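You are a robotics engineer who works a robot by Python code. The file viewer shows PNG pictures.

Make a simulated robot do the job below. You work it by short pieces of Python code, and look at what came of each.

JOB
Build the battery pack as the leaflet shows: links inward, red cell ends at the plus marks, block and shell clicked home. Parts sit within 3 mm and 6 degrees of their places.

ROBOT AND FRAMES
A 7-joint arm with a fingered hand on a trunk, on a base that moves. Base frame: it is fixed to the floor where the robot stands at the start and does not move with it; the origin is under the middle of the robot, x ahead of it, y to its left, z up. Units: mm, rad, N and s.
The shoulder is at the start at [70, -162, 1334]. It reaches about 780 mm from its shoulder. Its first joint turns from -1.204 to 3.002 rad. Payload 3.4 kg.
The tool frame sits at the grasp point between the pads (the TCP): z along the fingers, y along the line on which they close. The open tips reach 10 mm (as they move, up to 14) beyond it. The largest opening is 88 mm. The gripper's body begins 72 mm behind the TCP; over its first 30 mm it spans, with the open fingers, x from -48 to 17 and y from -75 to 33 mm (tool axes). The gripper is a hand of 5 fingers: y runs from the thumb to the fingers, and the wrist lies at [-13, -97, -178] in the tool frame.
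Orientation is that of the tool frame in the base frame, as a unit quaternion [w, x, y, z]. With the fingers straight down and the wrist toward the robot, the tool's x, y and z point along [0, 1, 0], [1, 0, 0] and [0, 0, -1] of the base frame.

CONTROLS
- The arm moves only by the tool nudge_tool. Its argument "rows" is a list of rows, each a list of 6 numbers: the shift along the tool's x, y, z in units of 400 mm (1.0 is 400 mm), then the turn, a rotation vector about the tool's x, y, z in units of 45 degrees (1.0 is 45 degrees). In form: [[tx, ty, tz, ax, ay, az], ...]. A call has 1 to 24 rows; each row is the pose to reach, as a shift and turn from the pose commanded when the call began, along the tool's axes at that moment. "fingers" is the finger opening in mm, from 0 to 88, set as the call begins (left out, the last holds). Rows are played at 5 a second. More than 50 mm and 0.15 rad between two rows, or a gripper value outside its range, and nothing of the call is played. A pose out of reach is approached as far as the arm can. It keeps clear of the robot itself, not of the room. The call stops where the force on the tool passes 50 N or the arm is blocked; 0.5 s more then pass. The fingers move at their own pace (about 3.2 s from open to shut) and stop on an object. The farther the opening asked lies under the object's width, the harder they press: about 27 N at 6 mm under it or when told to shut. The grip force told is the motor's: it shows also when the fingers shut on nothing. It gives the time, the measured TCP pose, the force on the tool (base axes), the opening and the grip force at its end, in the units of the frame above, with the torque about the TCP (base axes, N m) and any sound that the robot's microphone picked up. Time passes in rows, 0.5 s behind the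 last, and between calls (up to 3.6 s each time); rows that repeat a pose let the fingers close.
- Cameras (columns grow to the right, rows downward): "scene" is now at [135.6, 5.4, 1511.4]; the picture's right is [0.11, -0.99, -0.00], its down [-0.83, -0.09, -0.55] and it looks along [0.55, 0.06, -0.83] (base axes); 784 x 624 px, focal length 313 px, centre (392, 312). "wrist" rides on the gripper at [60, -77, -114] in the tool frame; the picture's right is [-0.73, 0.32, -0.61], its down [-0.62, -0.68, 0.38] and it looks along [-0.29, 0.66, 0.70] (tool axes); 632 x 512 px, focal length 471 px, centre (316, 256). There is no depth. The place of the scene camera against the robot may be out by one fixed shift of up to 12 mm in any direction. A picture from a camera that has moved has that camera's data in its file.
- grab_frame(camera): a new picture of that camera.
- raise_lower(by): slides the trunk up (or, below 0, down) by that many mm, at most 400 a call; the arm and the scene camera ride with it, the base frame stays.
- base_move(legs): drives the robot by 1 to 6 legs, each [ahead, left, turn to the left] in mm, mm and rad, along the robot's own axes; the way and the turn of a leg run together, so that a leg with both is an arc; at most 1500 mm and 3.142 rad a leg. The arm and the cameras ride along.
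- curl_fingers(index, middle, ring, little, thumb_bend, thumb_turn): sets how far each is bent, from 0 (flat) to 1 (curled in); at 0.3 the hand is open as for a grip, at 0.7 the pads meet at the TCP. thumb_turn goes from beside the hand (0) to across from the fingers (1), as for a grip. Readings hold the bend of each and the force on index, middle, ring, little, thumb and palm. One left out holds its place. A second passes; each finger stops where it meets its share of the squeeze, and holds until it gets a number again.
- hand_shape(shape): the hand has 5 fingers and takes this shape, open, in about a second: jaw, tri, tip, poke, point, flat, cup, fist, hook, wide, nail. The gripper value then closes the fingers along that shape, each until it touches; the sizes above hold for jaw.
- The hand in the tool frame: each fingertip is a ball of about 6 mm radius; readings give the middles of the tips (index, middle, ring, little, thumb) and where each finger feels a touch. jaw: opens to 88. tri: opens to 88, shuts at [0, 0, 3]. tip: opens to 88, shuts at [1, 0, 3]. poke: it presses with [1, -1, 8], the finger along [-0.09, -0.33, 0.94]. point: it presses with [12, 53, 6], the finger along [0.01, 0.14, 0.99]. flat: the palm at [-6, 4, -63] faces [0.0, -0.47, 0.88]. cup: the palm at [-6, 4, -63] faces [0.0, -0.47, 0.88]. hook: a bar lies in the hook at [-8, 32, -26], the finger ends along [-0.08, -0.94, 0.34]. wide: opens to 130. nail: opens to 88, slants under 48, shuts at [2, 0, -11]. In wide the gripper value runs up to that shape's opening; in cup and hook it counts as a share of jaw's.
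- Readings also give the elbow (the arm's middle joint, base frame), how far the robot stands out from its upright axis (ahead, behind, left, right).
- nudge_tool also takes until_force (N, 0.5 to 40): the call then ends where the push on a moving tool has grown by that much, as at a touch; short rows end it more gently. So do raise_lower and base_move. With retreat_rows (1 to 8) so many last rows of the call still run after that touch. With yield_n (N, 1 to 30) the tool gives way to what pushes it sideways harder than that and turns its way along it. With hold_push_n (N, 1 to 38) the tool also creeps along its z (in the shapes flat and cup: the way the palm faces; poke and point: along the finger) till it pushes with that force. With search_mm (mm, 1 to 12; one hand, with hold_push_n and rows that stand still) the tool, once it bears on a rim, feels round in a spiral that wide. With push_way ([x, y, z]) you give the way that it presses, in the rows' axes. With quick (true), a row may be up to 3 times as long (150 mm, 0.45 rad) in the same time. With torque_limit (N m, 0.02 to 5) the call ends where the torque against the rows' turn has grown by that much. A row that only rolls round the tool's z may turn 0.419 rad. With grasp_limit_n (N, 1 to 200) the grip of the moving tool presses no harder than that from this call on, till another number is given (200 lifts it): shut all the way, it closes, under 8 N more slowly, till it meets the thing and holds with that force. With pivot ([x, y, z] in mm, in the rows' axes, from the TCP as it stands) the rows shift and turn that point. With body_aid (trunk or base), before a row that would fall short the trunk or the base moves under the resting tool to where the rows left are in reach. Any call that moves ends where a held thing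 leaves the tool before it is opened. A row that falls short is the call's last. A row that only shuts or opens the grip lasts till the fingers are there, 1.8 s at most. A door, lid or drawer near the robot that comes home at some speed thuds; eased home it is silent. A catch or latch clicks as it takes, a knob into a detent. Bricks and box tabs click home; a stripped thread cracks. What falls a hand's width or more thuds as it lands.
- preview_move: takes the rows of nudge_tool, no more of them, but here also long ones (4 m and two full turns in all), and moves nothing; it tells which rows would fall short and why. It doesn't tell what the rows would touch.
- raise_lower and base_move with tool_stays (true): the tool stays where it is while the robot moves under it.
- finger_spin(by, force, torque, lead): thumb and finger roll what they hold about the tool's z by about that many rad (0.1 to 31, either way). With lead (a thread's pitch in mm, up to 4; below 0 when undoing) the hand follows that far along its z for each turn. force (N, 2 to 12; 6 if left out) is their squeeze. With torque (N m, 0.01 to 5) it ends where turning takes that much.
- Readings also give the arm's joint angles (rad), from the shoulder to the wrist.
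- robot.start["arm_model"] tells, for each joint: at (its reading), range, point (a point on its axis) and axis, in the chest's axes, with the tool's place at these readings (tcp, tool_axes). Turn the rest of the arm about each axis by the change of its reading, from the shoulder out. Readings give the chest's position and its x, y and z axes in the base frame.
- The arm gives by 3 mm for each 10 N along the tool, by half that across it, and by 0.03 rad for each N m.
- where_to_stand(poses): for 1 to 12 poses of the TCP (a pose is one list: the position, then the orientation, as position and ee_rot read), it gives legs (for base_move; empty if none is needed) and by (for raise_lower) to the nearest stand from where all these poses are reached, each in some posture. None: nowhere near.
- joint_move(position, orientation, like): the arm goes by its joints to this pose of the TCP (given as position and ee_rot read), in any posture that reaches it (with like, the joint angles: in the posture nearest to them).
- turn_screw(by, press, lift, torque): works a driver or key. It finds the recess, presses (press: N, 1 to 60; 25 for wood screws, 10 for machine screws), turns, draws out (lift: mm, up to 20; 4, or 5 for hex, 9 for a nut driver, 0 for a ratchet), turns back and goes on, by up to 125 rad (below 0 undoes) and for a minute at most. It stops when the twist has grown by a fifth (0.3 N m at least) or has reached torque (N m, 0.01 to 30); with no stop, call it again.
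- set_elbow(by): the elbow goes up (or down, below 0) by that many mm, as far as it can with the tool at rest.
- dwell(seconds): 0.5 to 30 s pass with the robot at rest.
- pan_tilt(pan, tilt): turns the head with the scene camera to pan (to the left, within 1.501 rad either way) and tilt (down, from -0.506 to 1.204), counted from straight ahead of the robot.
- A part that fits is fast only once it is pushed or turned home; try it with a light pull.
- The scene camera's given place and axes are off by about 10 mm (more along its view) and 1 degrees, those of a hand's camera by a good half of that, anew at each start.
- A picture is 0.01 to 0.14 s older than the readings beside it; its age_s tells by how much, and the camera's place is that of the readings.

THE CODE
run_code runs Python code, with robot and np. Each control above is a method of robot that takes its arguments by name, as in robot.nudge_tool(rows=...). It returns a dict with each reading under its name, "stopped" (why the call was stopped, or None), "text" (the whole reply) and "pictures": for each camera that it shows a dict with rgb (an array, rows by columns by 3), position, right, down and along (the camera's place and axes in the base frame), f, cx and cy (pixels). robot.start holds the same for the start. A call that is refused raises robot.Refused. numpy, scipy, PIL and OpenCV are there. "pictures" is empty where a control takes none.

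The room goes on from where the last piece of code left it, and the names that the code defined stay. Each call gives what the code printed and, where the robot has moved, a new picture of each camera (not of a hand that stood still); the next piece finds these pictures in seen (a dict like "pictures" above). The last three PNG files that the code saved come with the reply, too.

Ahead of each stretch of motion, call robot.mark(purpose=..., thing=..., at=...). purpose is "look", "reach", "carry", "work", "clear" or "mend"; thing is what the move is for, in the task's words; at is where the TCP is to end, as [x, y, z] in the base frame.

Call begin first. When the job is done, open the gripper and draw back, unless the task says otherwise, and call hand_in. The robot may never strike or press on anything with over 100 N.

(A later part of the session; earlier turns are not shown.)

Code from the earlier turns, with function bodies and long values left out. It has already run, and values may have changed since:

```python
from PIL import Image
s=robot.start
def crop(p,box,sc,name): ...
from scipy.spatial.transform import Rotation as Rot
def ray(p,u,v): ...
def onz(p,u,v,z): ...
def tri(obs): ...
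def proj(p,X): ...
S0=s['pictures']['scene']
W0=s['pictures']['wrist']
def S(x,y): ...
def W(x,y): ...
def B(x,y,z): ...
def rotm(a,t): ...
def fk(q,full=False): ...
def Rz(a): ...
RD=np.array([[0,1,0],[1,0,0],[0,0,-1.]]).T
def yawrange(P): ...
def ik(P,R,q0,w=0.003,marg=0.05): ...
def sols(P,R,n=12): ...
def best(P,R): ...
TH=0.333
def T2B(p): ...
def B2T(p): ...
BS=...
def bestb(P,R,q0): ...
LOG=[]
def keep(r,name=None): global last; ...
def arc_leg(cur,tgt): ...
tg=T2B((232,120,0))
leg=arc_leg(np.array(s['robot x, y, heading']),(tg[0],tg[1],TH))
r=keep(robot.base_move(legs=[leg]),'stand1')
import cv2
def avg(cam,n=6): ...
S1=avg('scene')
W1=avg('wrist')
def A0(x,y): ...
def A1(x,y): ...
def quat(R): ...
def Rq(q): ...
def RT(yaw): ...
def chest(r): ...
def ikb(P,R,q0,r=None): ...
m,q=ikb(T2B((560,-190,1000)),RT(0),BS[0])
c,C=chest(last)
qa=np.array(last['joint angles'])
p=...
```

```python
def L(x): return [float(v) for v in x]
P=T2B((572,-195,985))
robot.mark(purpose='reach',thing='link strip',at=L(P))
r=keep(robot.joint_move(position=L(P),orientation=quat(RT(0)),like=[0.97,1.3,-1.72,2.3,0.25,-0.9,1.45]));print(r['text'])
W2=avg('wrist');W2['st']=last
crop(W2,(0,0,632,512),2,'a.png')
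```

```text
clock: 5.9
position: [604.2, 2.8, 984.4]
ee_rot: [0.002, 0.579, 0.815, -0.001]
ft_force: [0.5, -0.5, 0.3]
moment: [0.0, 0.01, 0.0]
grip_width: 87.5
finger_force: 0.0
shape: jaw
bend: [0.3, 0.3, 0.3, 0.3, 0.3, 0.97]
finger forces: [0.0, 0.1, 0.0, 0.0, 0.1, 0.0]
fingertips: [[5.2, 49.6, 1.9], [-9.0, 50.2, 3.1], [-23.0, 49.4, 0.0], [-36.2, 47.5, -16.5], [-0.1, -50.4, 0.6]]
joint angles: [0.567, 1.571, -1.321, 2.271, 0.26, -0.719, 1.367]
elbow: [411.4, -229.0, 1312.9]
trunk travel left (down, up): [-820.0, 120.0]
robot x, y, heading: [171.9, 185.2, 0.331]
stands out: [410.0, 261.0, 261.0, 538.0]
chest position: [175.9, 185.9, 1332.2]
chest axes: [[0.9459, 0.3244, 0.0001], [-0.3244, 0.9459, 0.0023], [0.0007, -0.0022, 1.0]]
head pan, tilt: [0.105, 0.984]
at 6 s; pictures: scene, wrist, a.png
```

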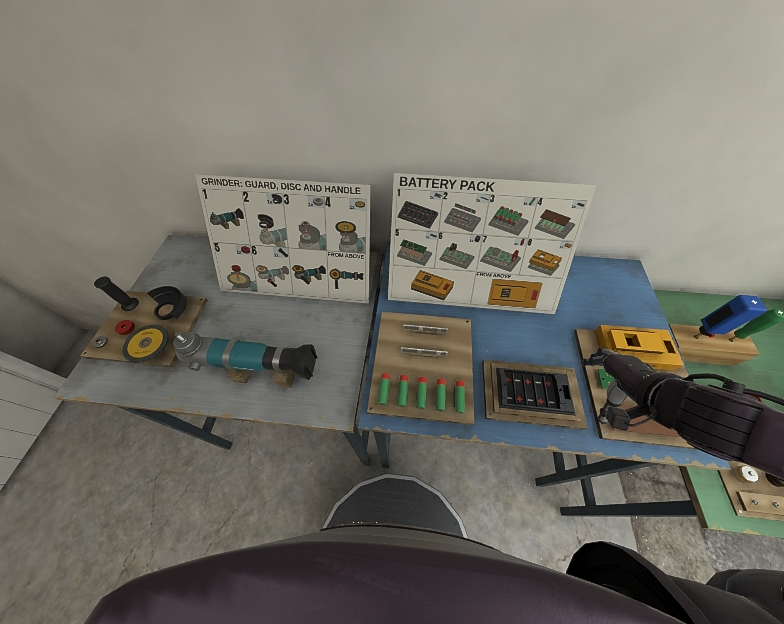

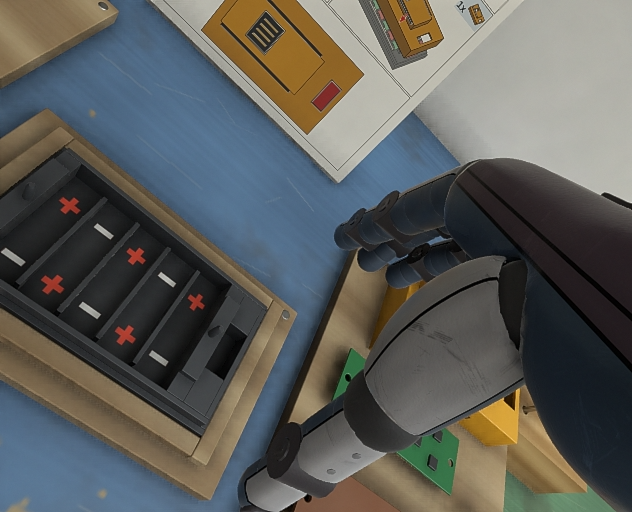

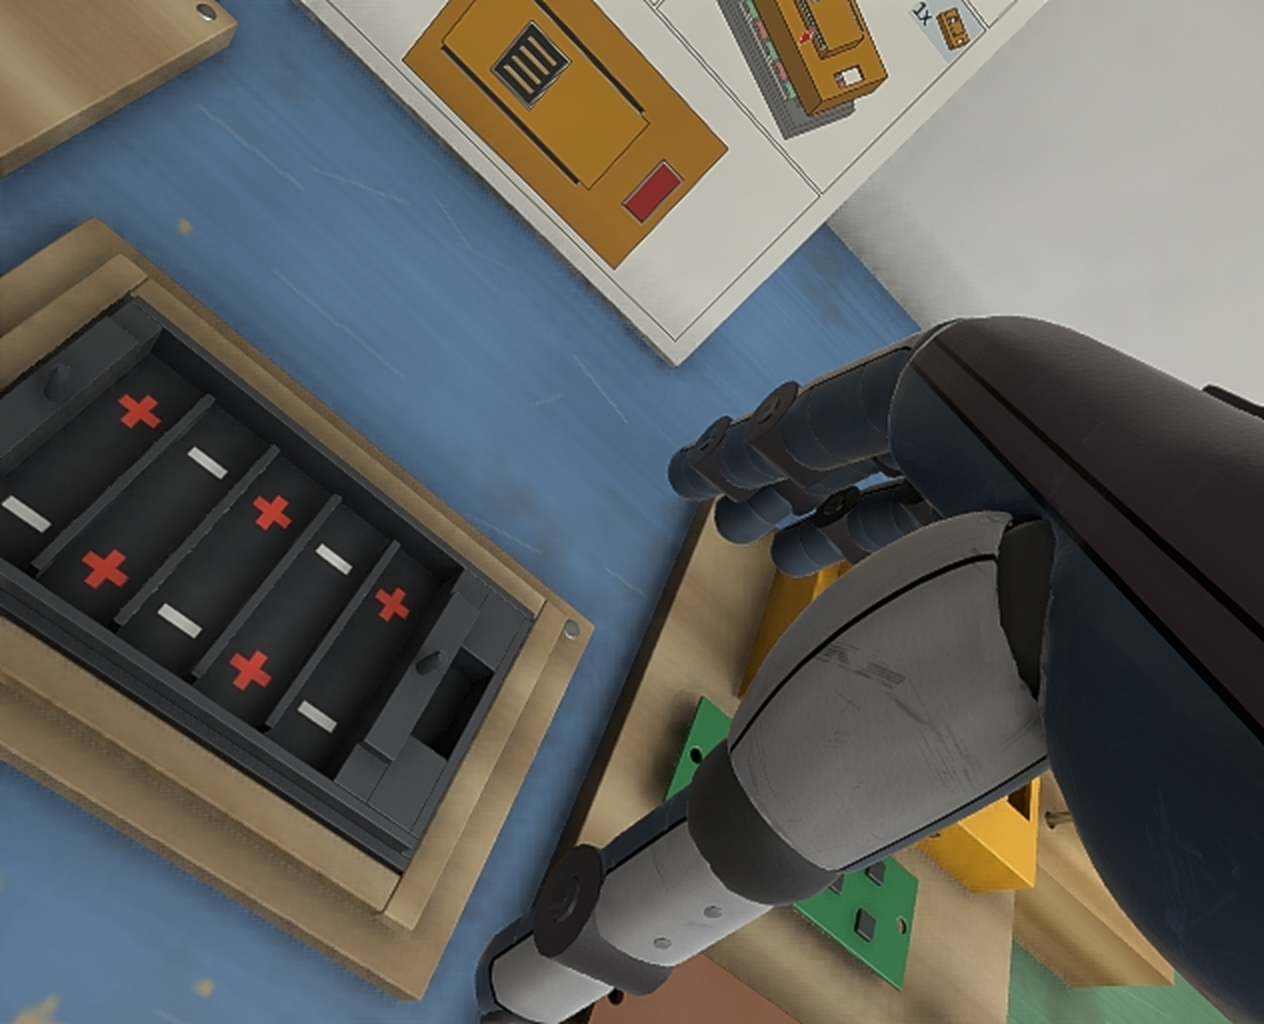

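```python
from PIL import ImageDraw
def crop(p,box,sc,name,gain=1,gam=1,pts=None,lines=None,grid=0):
    a=np.asarray(p['rgb'],np.float32)
    x0,y0,x1,y1=box
    a=a[y0:y1,x0:x1]
    a=cv2.resize(a,None,fx=sc,fy=sc,interpolation=cv2.INTER_CUBIC)
    a=255*np.clip(a*gain/255,0,1)**gam
    im=Image.fromarray(a.astype(np.uint8));d=ImageDraw.Draw(im)
    f=lambda u:((u[0]-x0)*sc,(u[1]-y0)*sc)
    if pts is not None:
        for u in pts:
            x,y=f(u);d.ellipse([x-2,y-2,x+2,y+2],fill=(0,255,255))
    if lines is not None:
        for l in lines: d.line([f(u) for u in l],fill=(255,255,0),width=1)
    im.save(name)
crop(W2,(0,130,160,330),6,'a.png',gain=2.5)
crop(W2,(110,250,290,450),6,'b.png',gain=2.5)
```

```text
at 6 s; pictures: a.png, b.png
```

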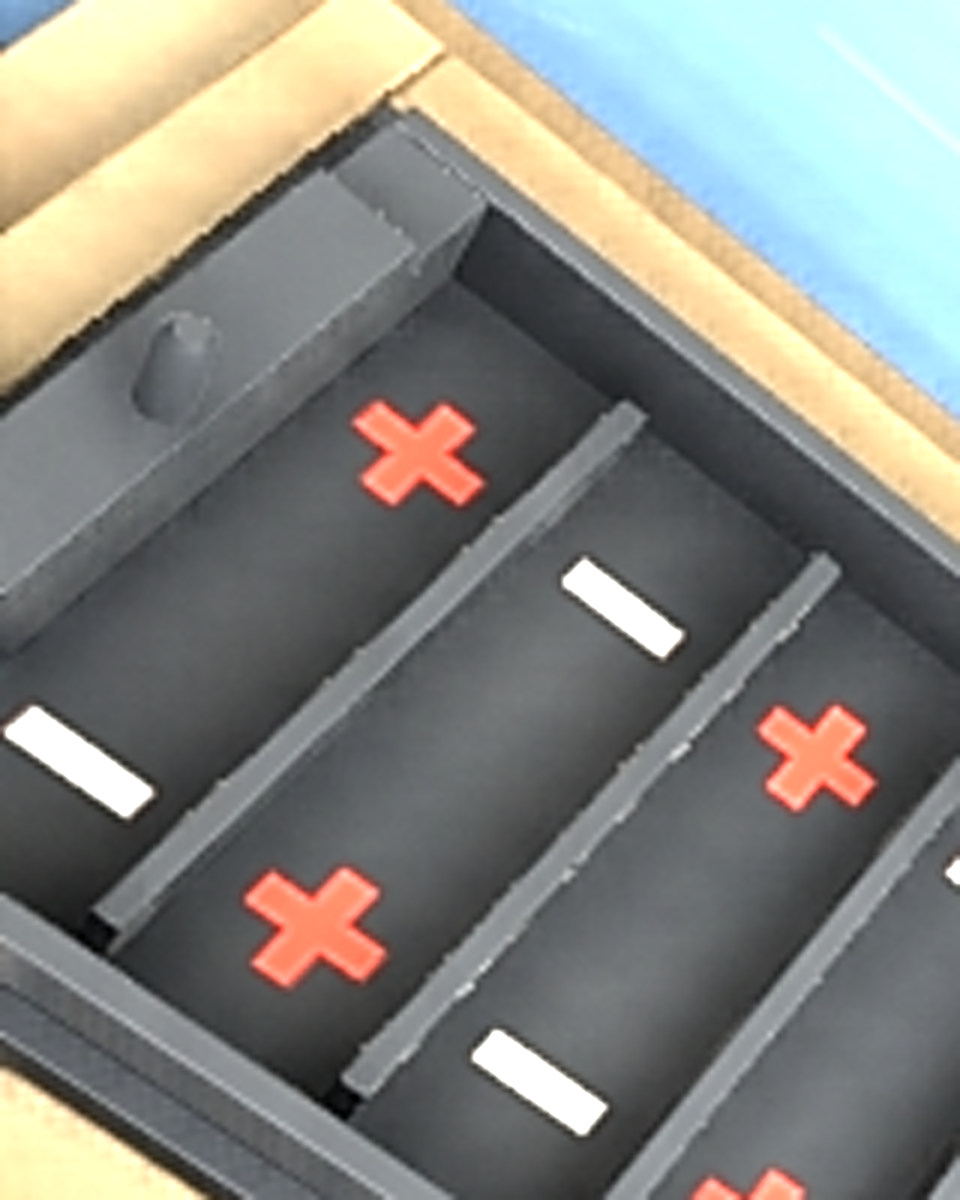

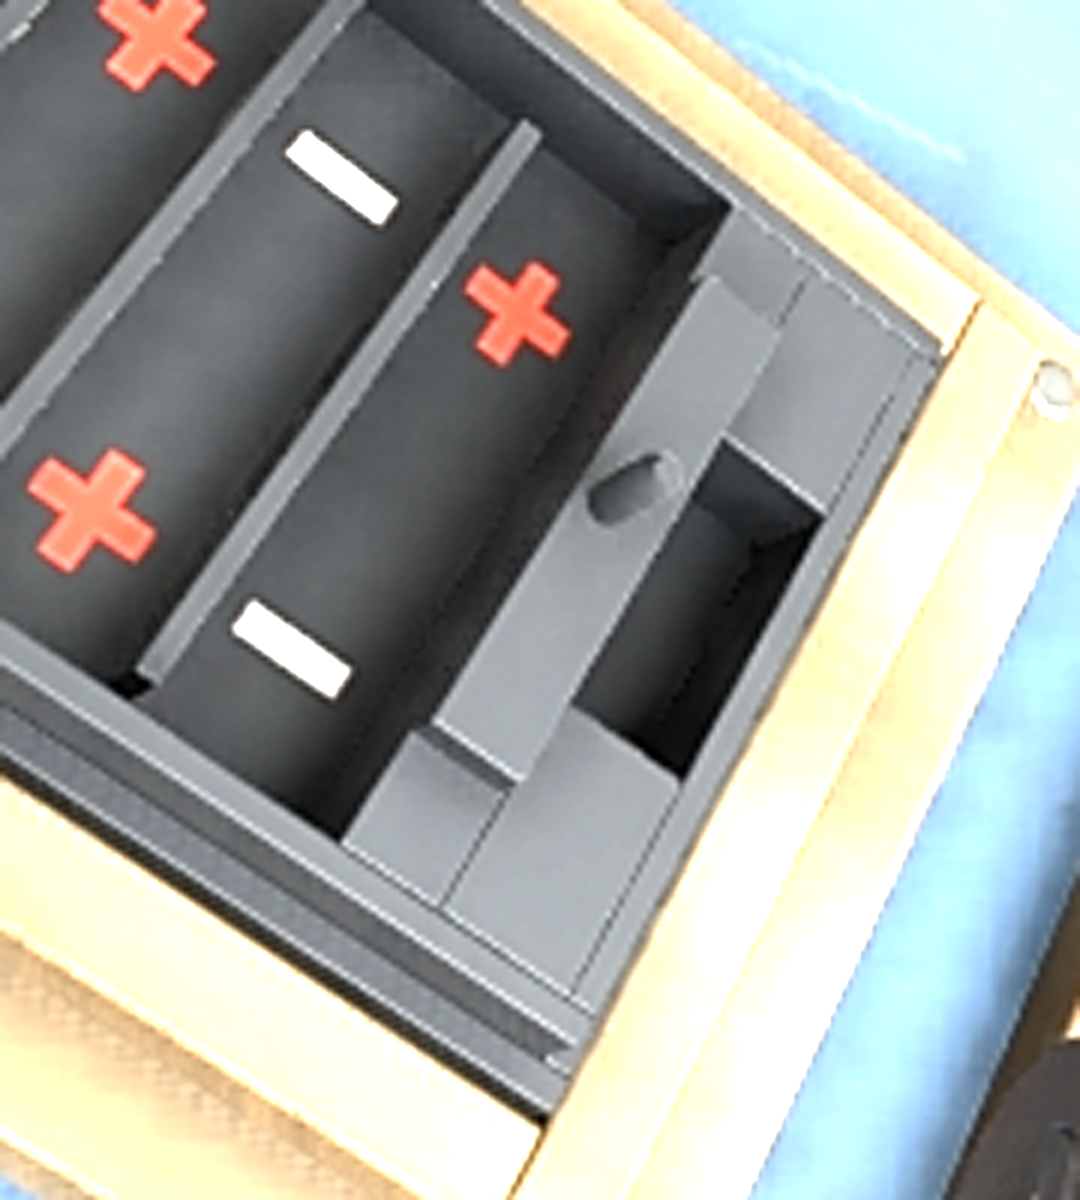

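```python
from scipy.interpolate import PchipInterpolator
CMD=[T2B((572,-195,985)),RT(0)]
def rows_for(poses,base=None):
    P0,R0=base or CMD
    return [L(np.r_[R0.T@(P-P0)/400,Rot.from_matrix(R0.T@R).as_rotvec()/(np.pi/4)]) for P,R in poses]
def path(wps,step=35,astep=0.12,base=None,ease=True):
    # wps: list of (P,R) in the base frame; smooth curve through them
    w=[tuple(base or CMD)]+list(wps)
    rv=[Rot.from_matrix(b[1]@a[1].T).as_rotvec() for a,b in zip(w,w[1:])]
    d=[max(np.linalg.norm(b[0]-a[0])/step,np.linalg.norm(v)/astep,1e-3) for a,b,v in zip(w,w[1:],rv)]
    t=np.r_[0,np.cumsum(d)]
    f=PchipInterpolator(t,np.array([x[0] for x in w]))
    n=int(np.ceil(t[-1]+(1 if ease and t[-1]>1 else 0)))
    inc=np.ones(n)
    if ease and n>2: inc[0]=inc[-1]=0.5
    ts=np.cumsum(inc)/inc.sum()*t[-1]
    out=[]
    for x in ts:
        i=min(np.searchsorted(t,x-1e-9)-1,len(d)-1);i=max(i,0)
        out.append((f(x),Rot.from_rotvec(rv[i]*(x-t[i])/d[i]).as_matrix()@w[i][1]))
    return out
def meas(r=None):
    r=r or last;return np.array(r['position'],float),Rq(r['ee_rot'])
def show(r=None):
    r=r or last;P,R=meas(r);Rt=Rz(-TH)@R
    print('t',r['clock'],'stopped',r['stopped'],'| TCP',B2T(P).round(1),'cmd',B2T(CMD[0]).round(1),'yaw %.1f'%np.degrees(np.arctan2(Rt[1,1],Rt[0,1])),'z',Rt[:,2],'| F',B2T(r['ft_force']).round(1),'M',B2T(r['moment']).round(2),'| w',r['grip_width'],r['finger_force'],r['finger forces'])
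    print('  q',r['joint angles'],'tips',r['fingertips'],'chest',B2T(r['chest position']).round(1))
    for k in r:
        if k not in s: print('  ',k,r[k])
def play(poses,**kw):
    for i in range(0,len(poses),24):
        ps=poses[i:i+24]
        r=keep(robot.nudge_tool(rows=rows_for(ps),**kw))
        P,R=meas(r)
        if r['stopped'] or np.linalg.norm(P-ps[-1][0])>6 or 'hold_push_n' in kw or 'yield_n' in kw:
            CMD[:]=[P,R];break
        CMD[:]=[ps[-1][0].copy(),ps[-1][1].copy()]
    show(r);return r
def prev(poses):
    idx=np.unique(np.linspace(0,len(poses)-1,min(24,len(poses))).round().astype(int))
    print(robot.preview_move(rows=rows_for([poses[i] for i in idx]))['text'])
def TP(u,v,z,yaw=0): return (T2B((u,v,z)),RT(yaw))
def mark(p,t,pose): robot.mark(purpose=p,thing=t,at=L(pose[0]))
V={}
def snap(name,n=6):
    p=avg('wrist',n);p['st']={k:v for k,v in last.items() if k!='pictures'};V[name]=p;return p
V['w0']=dict(W0,st=s);V['w1']=dict(W1,st=LOG[0][1]);V['w2']=W2
ps=path([TP(585,-115,1005)]);prev(ps)
mark('reach','link strip',ps[-1]);play(ps,fingers=60)
p=snap('w3');crop(p,(0,150,400,512),3,'a.png',gain=2.2)
```

```text
Traceback (most recent call last):
  File "code14", line 48, in <module>
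    V['w0']=dict(W0,st=s);V['w1']=dict(W1,st=LOG[0][1]);V['w2']=W2
                                             ~~~^^^
IndexError: list index out of range
at 6 s; pictures: none, as the robot has not moved
```

```python
V['w1']=dict(W1,st={'position':[720.9,-54.7,1052.5],'ee_rot':[-0.001,0.58,0.814,0.0]});V['w2']=W2
ps=path([TP(585,-115,1005)]);prev(ps)
mark('reach','link strip',ps[-1]);play(ps,fingers=60)
p=snap('w3');crop(p,(0,150,400,512),3,'a.png',gain=2.2)
```

```text
every row is in reach
fingertips at the last pose, as now bent (base frame): [[635.0, 103.0, 1003.0], [641.0, 90.0, 1002.0], [645.0, 77.0, 1005.0], [648.0, 64.0, 1021.0], [543.0, 66.0, 1004.0]]
t 7.2 stopped None | TCP [ 584.8 -115.6 1004.2] cmd [ 585. -115. 1005.] yaw 0.0 z [ 0.001 -0.004 -1.   ] | F [ 0.  -1.2 -0.6] M [ 0.04 -0.04  0.  ] | w 62.1 0.0 [0.0, 0.0, 0.1, 0.0, 0.0, 0.0]
  q [0.625, 1.354, -1.257, 2.423, 0.321, -1.101, 1.346] tips [[4.9, 34.5, 4.1], [-9.3, 36.2, 2.8], [-22.3, 36.2, -0.6], [-35.7, 37.8, -11.3], [-0.3, -35.2, 2.7]] chest [ 227.1  118.5 1332.2]
   joints allow a turn about the tool's z of [0.175, -0.698]
at 7 s; pictures: scene, wrist, a.png
```

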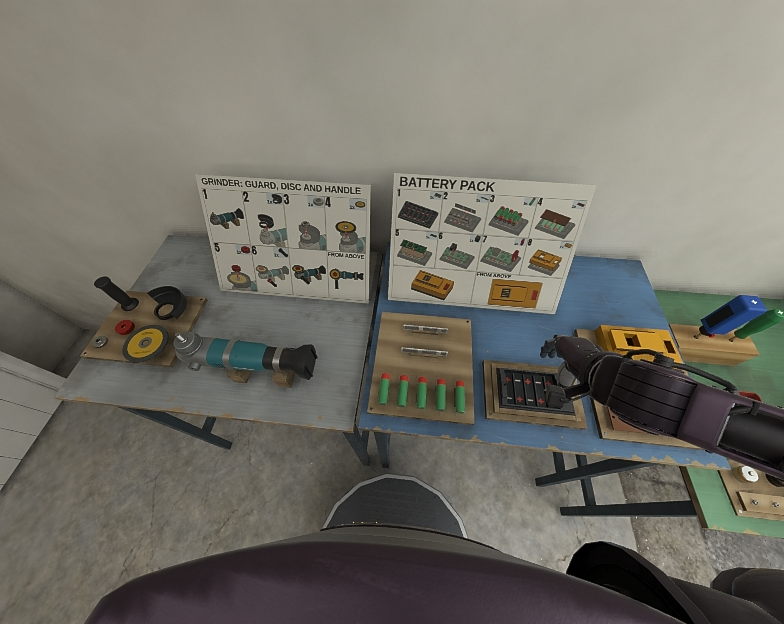

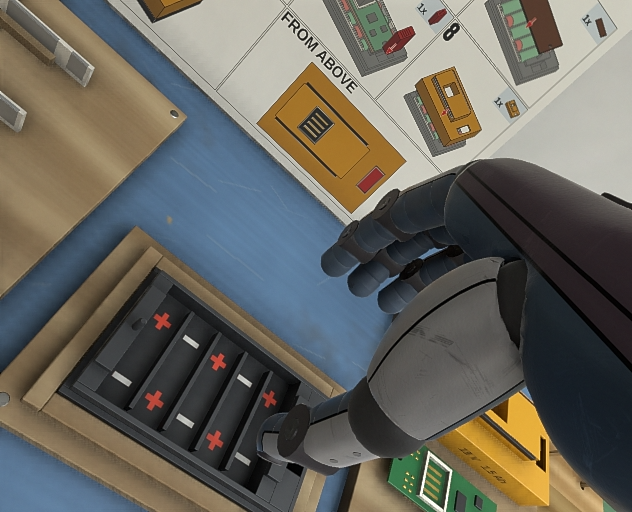

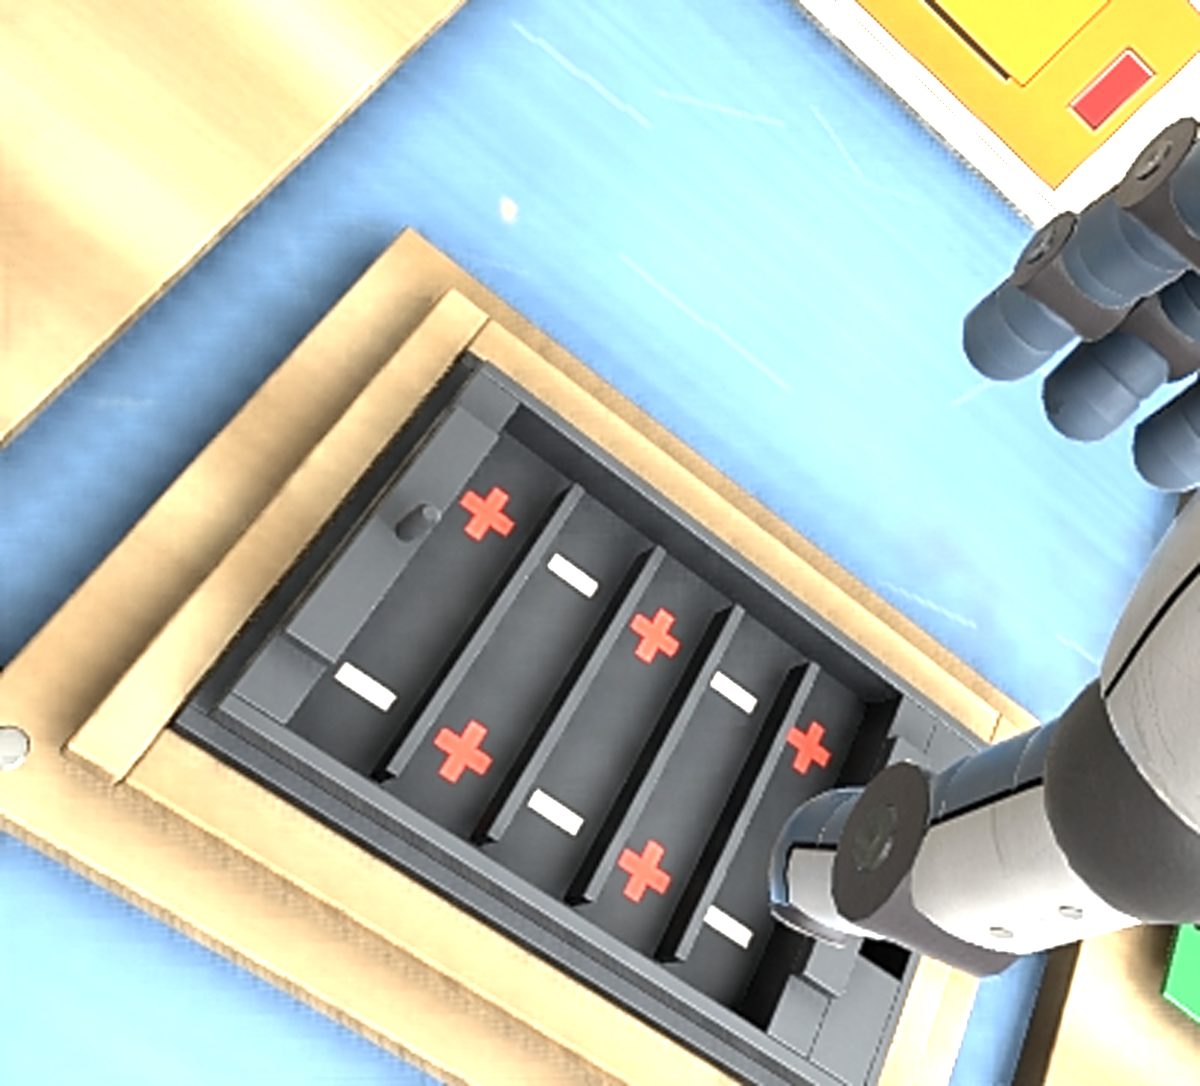

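```python
ps=path([TP(635,55,1005),TP(689,86,900),TP(689,86,872)]);prev(ps)
for P in[(635,55,1005),(650,55,990),(689,86,872)]:
    print(ikb(T2B(P),RT(0),last['joint angles']))
```

```text
every row is in reach
fingertips at the last pose, as now bent (base frame): [[654.0, 323.0, 868.0], [660.0, 310.0, 869.0], [665.0, 297.0, 872.0], [671.0, 285.0, 883.0], [590.0, 295.0, 869.0]]
(np.float64(0.1700000003127533), array([ 1.71 ,  0.435, -2.396,  2.266,  0.486, -1.244,  2.24 ]))
(np.float64(0.17000000000000814), array([ 1.602,  0.493, -2.302,  2.184,  0.466, -1.244,  2.117]))
(np.float64(0.31365088123054585), array([ 1.182,  0.387, -2.111,  1.679,  0.309, -1.1  ,  1.943]))
at 7 s; pictures: scene, wrist
```

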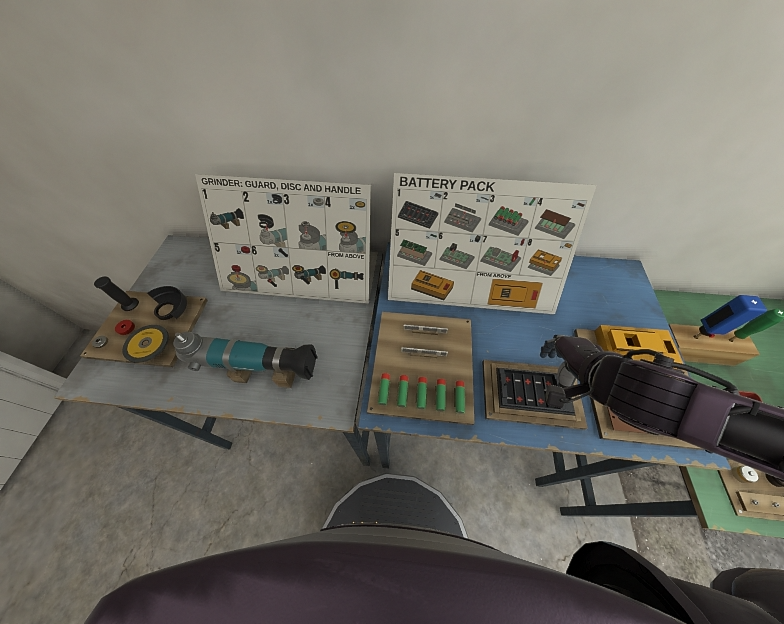

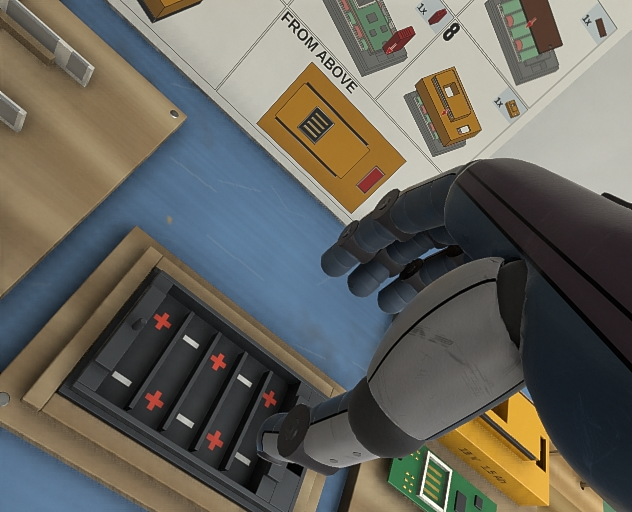

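```python
ps=path([TP(635,50,1005)])
mark('reach','link strip',ps[-1]);play(ps,fingers=40)
p=snap('w4');crop(p,(0,0,632,512),2,'a.png')
```

```text
t 9.8 stopped None | TCP [ 635.3   48.3 1003.9] cmd [ 635.   50. 1005.] yaw 0.0 z [ 0.  0. -1.] | F [ 0.3  0.1 -0.2] M [-0.03 -0.01  0.03] | w 39.0 0.1 [0.0, 0.1, 0.1, 0.0, 0.1, 0.1]
  q [1.395, 0.646, -2.014, 2.267, 0.443, -1.417, 1.883] tips [[5.2, 25.8, 2.9], [-9.2, 26.2, 4.1], [-23.3, 26.1, -0.9], [-35.7, 28.2, -10.2], [0.6, -27.0, 1.1]] chest [ 227.2  118.2 1331.5]
   joints allow a turn about the tool's z of [0.0, -1.222]
at 10 s; pictures: scene, wrist, a.png
```

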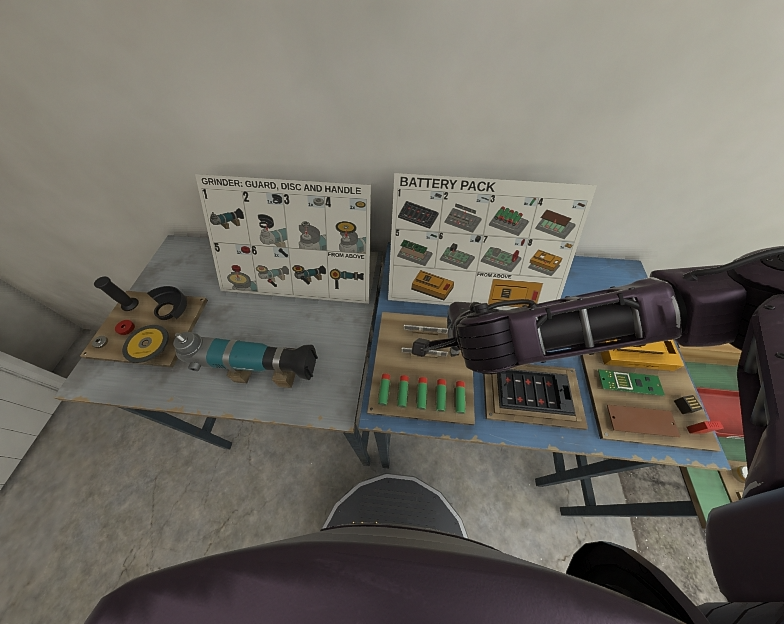

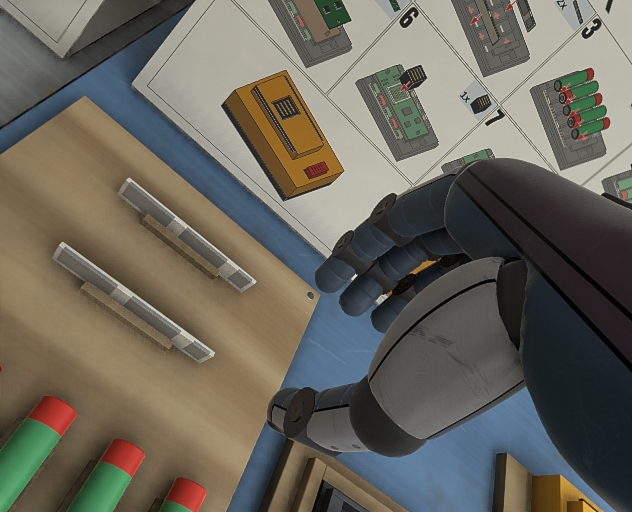

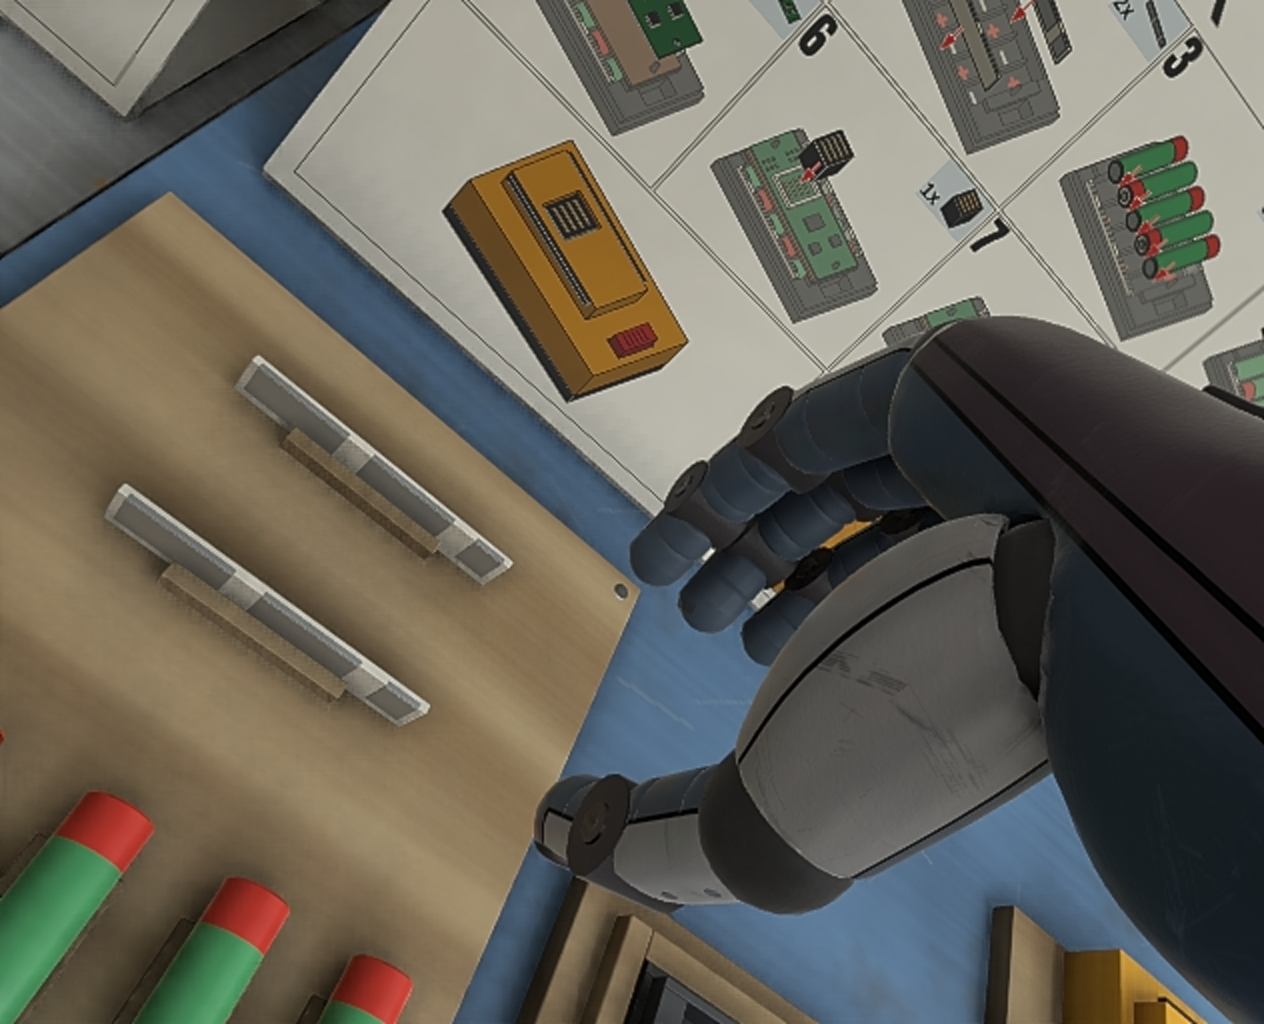

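```python
CAL=np.zeros(8)  # rotvec(3), shift(3) in camera axes, df, k1
DV={}
def rawcam(n):
    p=V[n];return B2T(p['position']),Rz(-TH)@Rot.from_matrix(np.array([p['right'],p['down'],p['along']]).T).as_matrix()
def cam(n,cal=None,dv=None):
    cal=CAL if cal is None else cal;dv=DV.get(n,np.zeros(6)) if dv is None else dv
    o,R=rawcam(n)
    o=o+R@cal[3:6];R=R@Rot.from_rotvec(cal[:3]).as_matrix()
    return o+dv[3:],Rot.from_rotvec(dv[:3]).as_matrix()@R,V[n]['f']+cal[6],np.array([V[n]['cx'],V[n]['cy']]),cal[7]
def pj(c,X):
    if isinstance(c,str):c=cam(c)
    o,R,f,cc,k=c;d=(np.asarray(X,float)-o)@R;x=d[...,:2]/d[...,2:]
    return cc+f*x*(1+k*(x**2).sum(-1,keepdims=True))
def ry(c,uv):
    if isinstance(c,str):c=cam(c)
    o,R,f,cc,k=c;x0=(np.asarray(uv,float)-cc)/f;x=x0
    for i in range(5):x=x0/(1+k*(x**2).sum())
    d=R@np.r_[x,1];return o,d/np.linalg.norm(d)
def bz(c,uv,z,ax=2):
    o,d=ry(c,uv);return o+d*(z-o[ax])/d[ax]
def trg(obs):
    A=np.zeros((3,3));b=np.zeros(3)
    for n,uv in obs.items():
        o,d=ry(n,uv);M=np.eye(3)-np.outer(d,d);A+=M;b+=M@o
    x=np.linalg.solve(A,b);return x,[round(float(np.linalg.norm(pj(n,x)-uv)),1) for n,uv in obs.items()]
def samp(n,X,img=None):
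    uv=pj(n,X)-0.5;img=np.asarray(V[n]['rgb'],np.float32) if img is None else img
    return cv2.remap(img,uv[...,0].astype(np.float32),uv[...,1].astype(np.float32),cv2.INTER_CUBIC,borderValue=0)
def grid(O,a,b,na,nb): return np.array(O,float)+np.arange(na)[None,:,None]*np.array(a,float)+np.arange(nb)[:,None,None]*np.array(b,float)
def sv(a,name,gain=1): Image.fromarray(np.clip(a*gain,0,255).astype(np.uint8)).save(name)
def centroid(n,uv,kind,rad=16):
    a=np.asarray(V[n]['rgb'],float);x,y=int(uv[0]),int(uv[1]);x0,y0=max(x-rad,0),max(y-rad,0)
    c=a[y0:y+rad+1,x0:x+rad+1]
    sc=c[...,0]-c[...,1] if kind=='r' else c.min(2)-np.median(c.min(2))
    m=(sc>0.5*np.percentile(sc,97)).astype(np.uint8)
    nl,lab,st,ce=cv2.connectedComponentsWithStats(m);i=1+np.argmax(st[1:,4])
    mm=cv2.dilate((lab==i).astype(np.uint8),np.ones((3,3),np.uint8))>0
    top=np.median(sc[lab==i]);w=np.clip((sc/top-0.2)/0.6,0,1)*mm
    yy,xx=np.indices(w.shape);return np.array([x0+0.5+(w*xx).sum()/w.sum(),y0+0.5+(w*yy).sum()/w.sum()])
OB={}
g2=dict(f1=(70,205),f2=(104,231),f3=(136,256),f4=(167,280),f5=(196,302),n1=(14,257),n2=(52,284),n3=(90,310),n4=(125,335),n5=(159,358))
g3=dict(f1=(162,321),f2=(191,341),f3=(218,362),f4=(245,381),f5=(270,399),n1=(122,379),n2=(154,400),n3=(185,421),n4=(215,440),n5=(243,459))
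KIND=dict(f1='r',f2='w',f3='r',f4='w',f5='r',n1='w',n2='r',n3='w',n4='r',n5='w')
for k in g2:
    OB[k]={'w2':centroid('w2',g2[k],KIND[k]),'w3':centroid('w3',g3[k],KIND[k],13)};print(k,*trg(OB[k]))
up=np.array([150.4,0,260.8]);up/=np.linalg.norm(up)
G=grid(np.array([829,200,850])+up*310,(0,-0.5,0),-up*0.5,900,640)
sv(np.vstack([np.hstack([samp('w1',G),samp('w2',G)]),np.hstack([samp('w3',G),samp('w4',G)])]),'a.png')
crop(V['w4'],(40,165,270,375),5,'b.png')
crop(V['w4'],(430,0,632,180),6,'c.png')
```

```text
f1 [636.282 -96.119 850.214] [0.0, 0.0]
f2 [ 636.332 -117.633  849.953] [0.1, 0.1]
f3 [ 636.175 -139.293  849.716] [0.1, 0.1]
f4 [ 636.336 -160.923  849.213] [0.1, 0.1]
f5 [ 636.094 -182.482  849.135] [0.2, 0.1]
n1 [595.739 -95.968 849.9  ] [0.0, 0.0]
n2 [ 595.63  -117.618  849.694] [0.0, 0.0]
n3 [ 595.678 -139.184  849.206] [0.1, 0.1]
n4 [ 595.549 -160.872  849.082] [0.1, 0.1]
n5 [ 595.67  -182.362  848.412] [0.2, 0.1]
at 10 s; pictures: a.png, b.png, c.png
```

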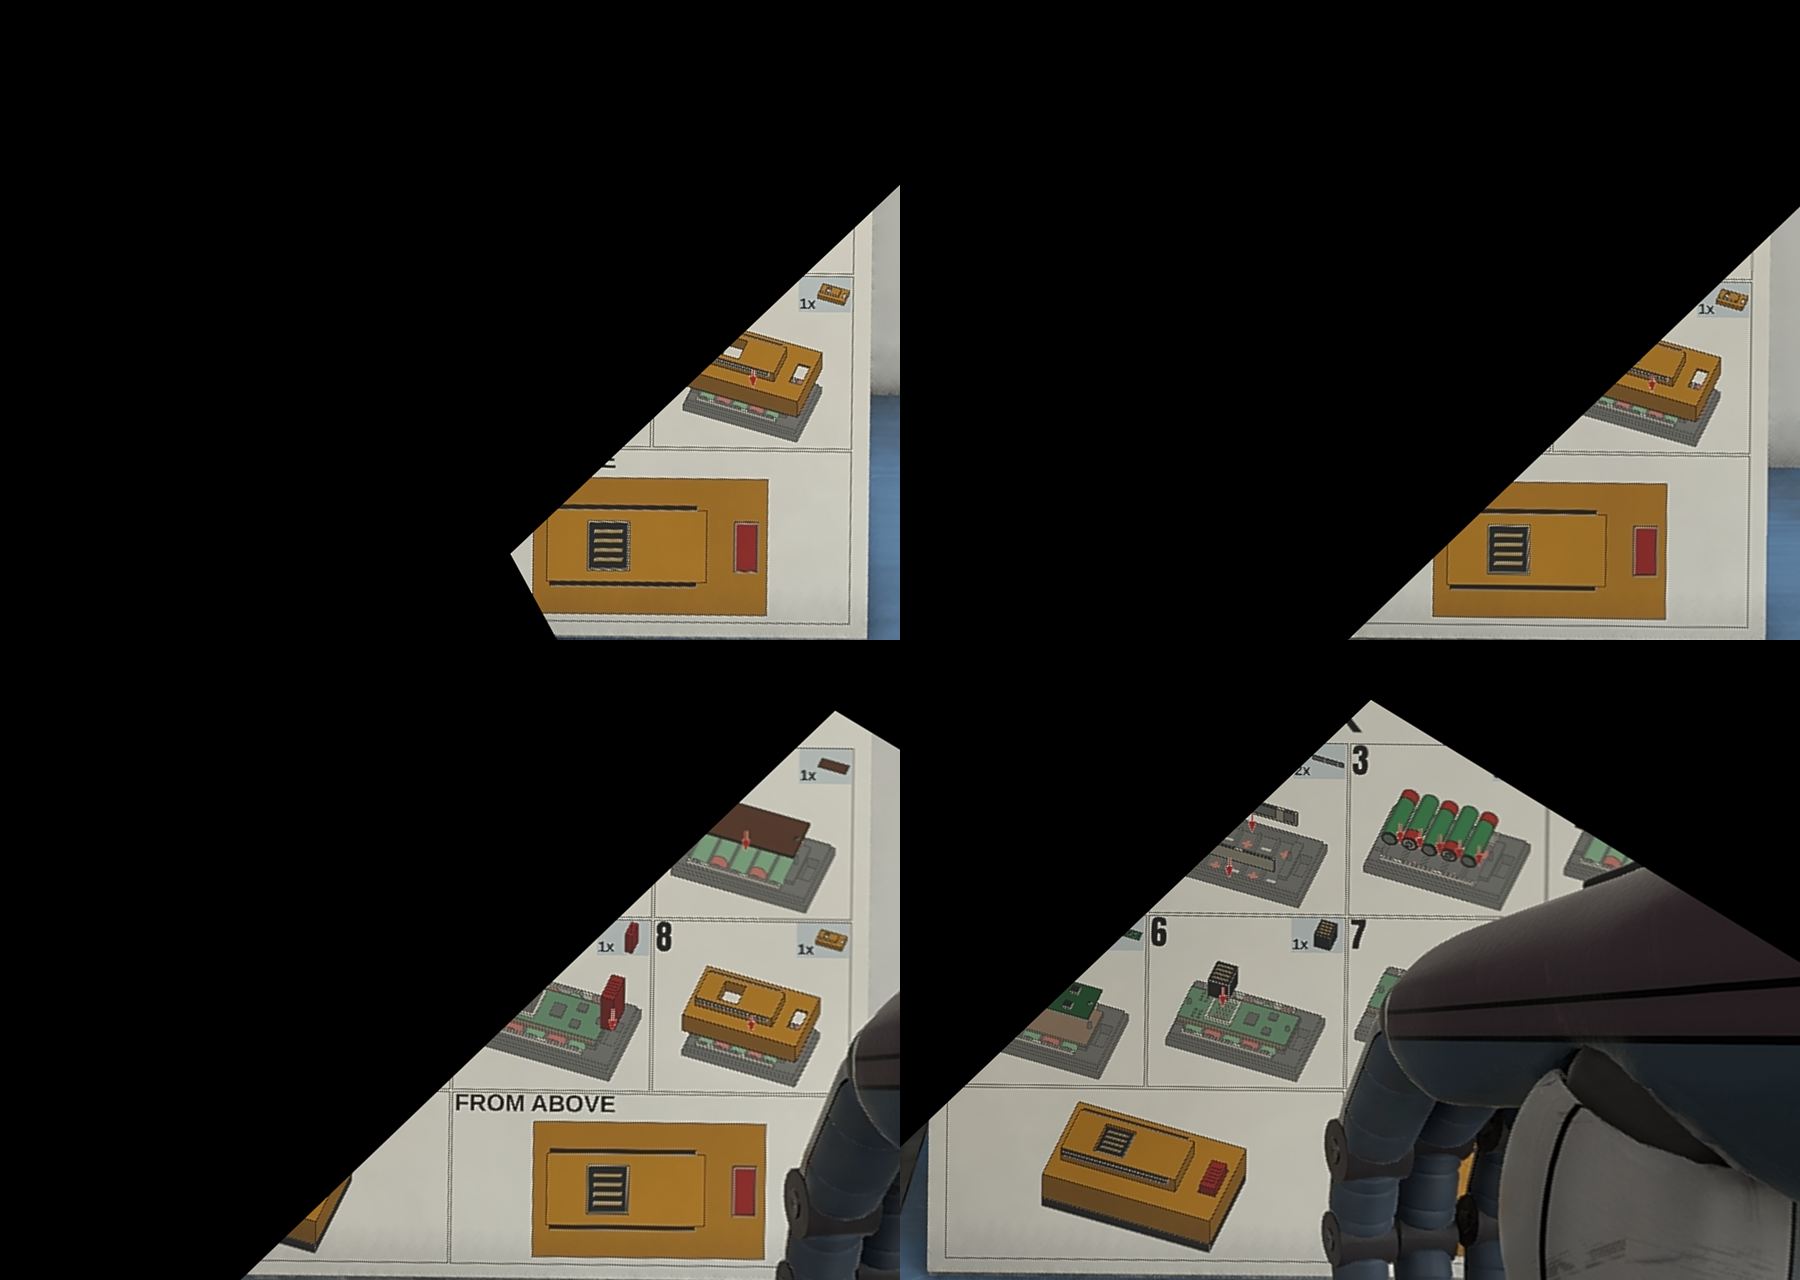

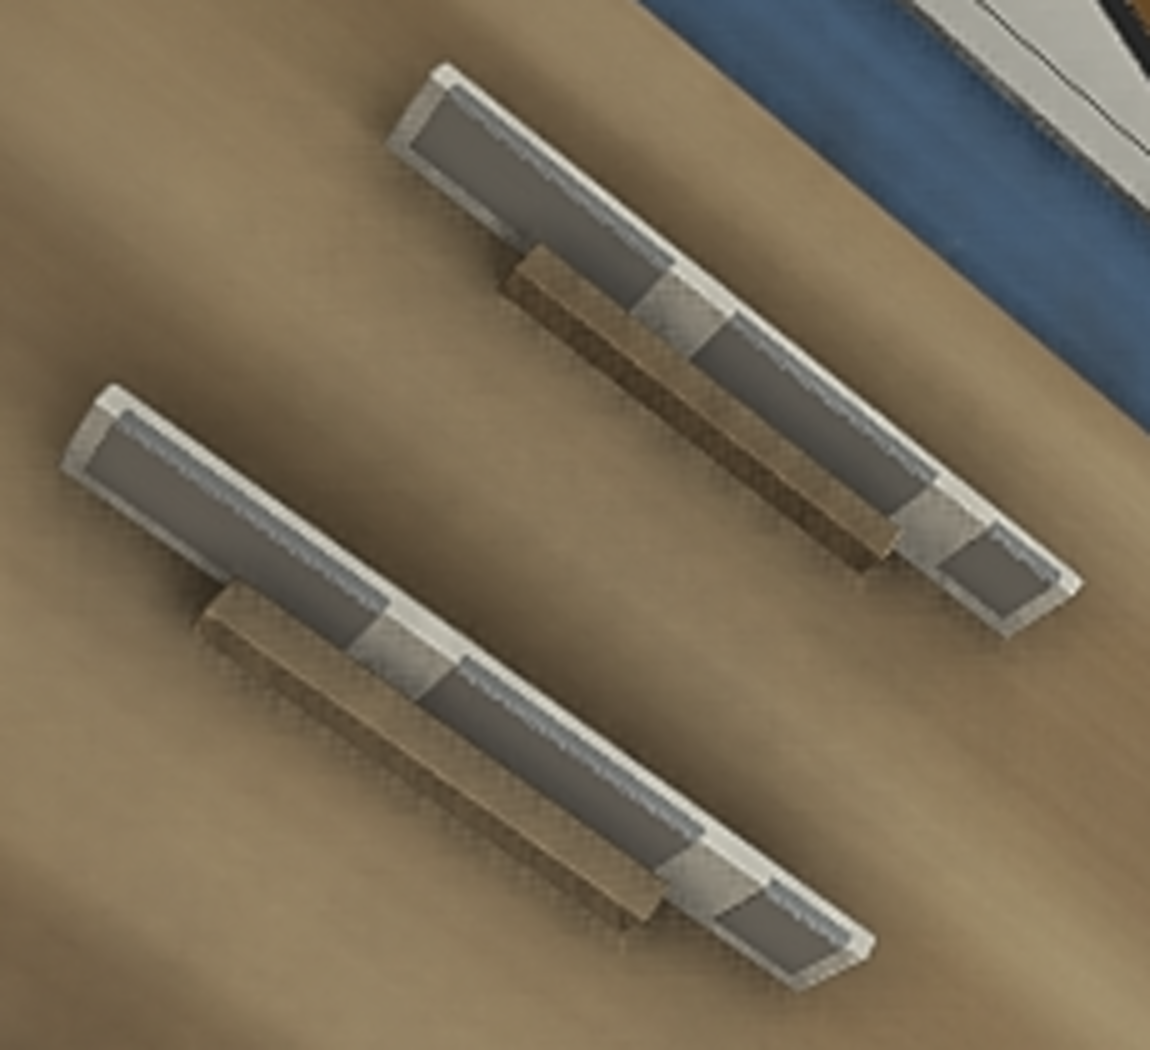

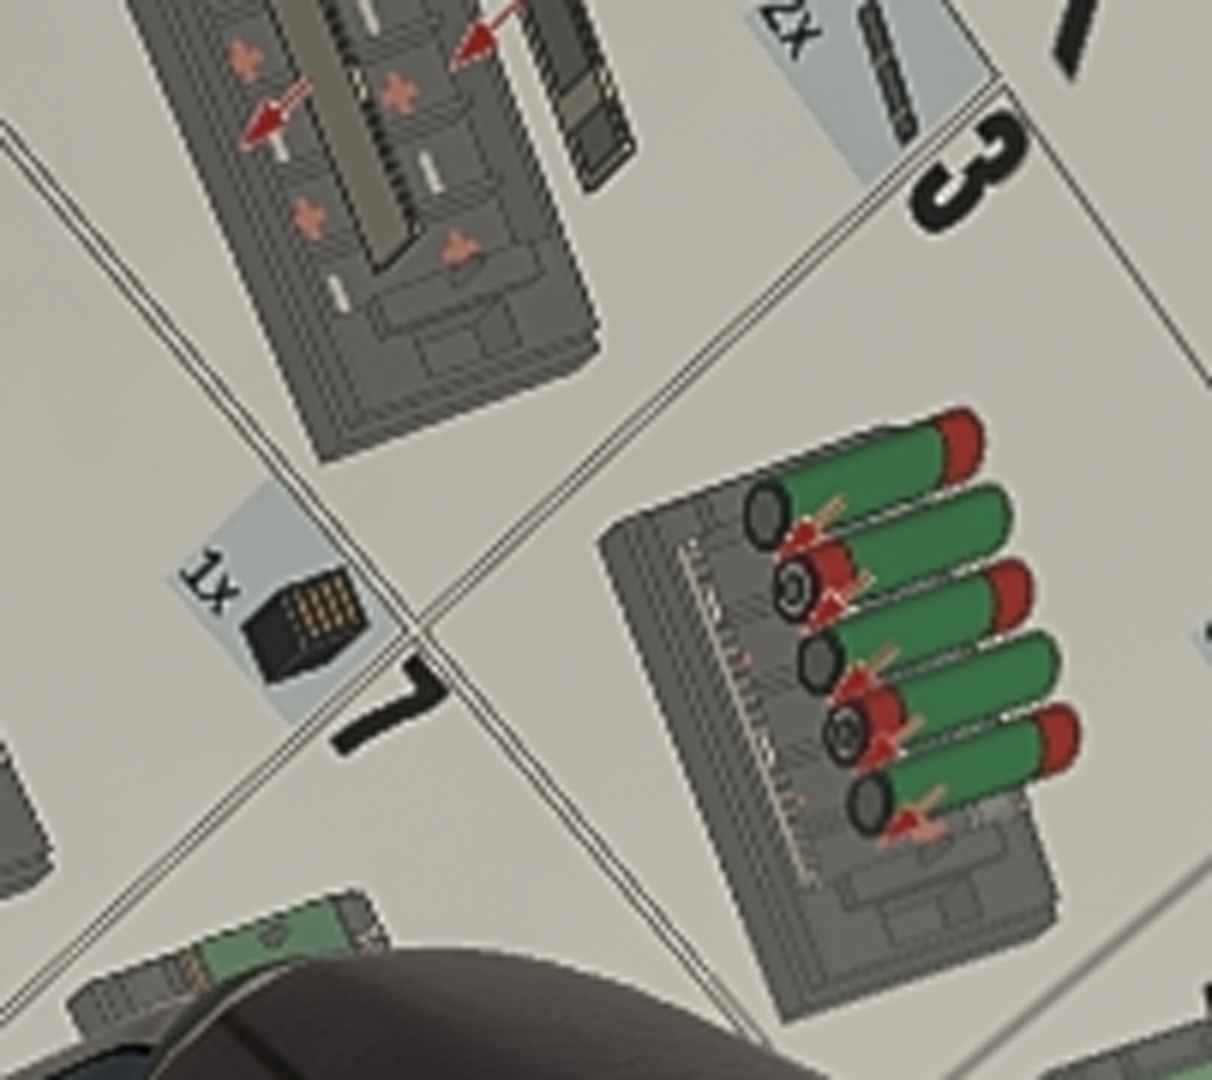

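```python
Ms=[];ts=[]
for n in V:
    o,R=rawcam(n);P,Rt=meas(V[n]['st']);P=B2T(P);Rt=Rz(-TH)@Rt
    Ms.append(Rt.T@R);ts.append(R.T@(P-o));print(n,Rt.T@(o-P),ts[-1])
RM=Rot.from_matrix(np.array(Ms)).mean().as_matrix();TM=np.mean(ts,0)
def tool(n):
    o,R=rawcam(n);dv=DV.get(n,np.zeros(6));D=Rot.from_rotvec(dv[:3]).as_matrix()
    return o+dv[3:]+D@R@TM,D@R@RM.T
def toolcam(cal=None):
    cal=CAL if cal is None else cal
    return RM@(cal[3:6]-TM),RM@Rot.from_rotvec(cal[:3]).as_matrix(),470.7+cal[6],np.array([316,256.]),cal[7]
def ballring(c,X,r):
    d=X-c[0];d/=np.linalg.norm(d);a=np.cross(d,[0,0,1.]);a/=np.linalg.norm(a);b=np.cross(d,a)
    t=np.linspace(0,2*np.pi,40)[:,None];return pj(c,X+r*(np.cos(t)*a+np.sin(t)*b))
for n,box,fn in(('w4',(255,230,435,450),'a.png'),('w3',(245,220,435,480),'b.png')):
    tc=toolcam();tips=np.array(V[n]['st']['fingertips'])
    crop(V[n],box,5,fn,gain=1.6,pts=pj(tc,tips),lines=[ballring(tc,t,6) for t in tips])
```

```text
w0 [  58.085  -77.938 -114.165] [ -2.269  26.628 147.539]
w1 [  59.832  -78.767 -114.311] [ -0.609  27.382 148.664]
w2 [  59.161  -77.507 -113.716] [ -0.807  27.468 147.253]
w3 [  59.409  -77.157 -113.617] [ -0.757  27.812 147.028]
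w4 [  60.681  -78.238 -114.6  ] [ -0.286  28.877 148.669]
at 10 s; pictures: a.png, b.png
```

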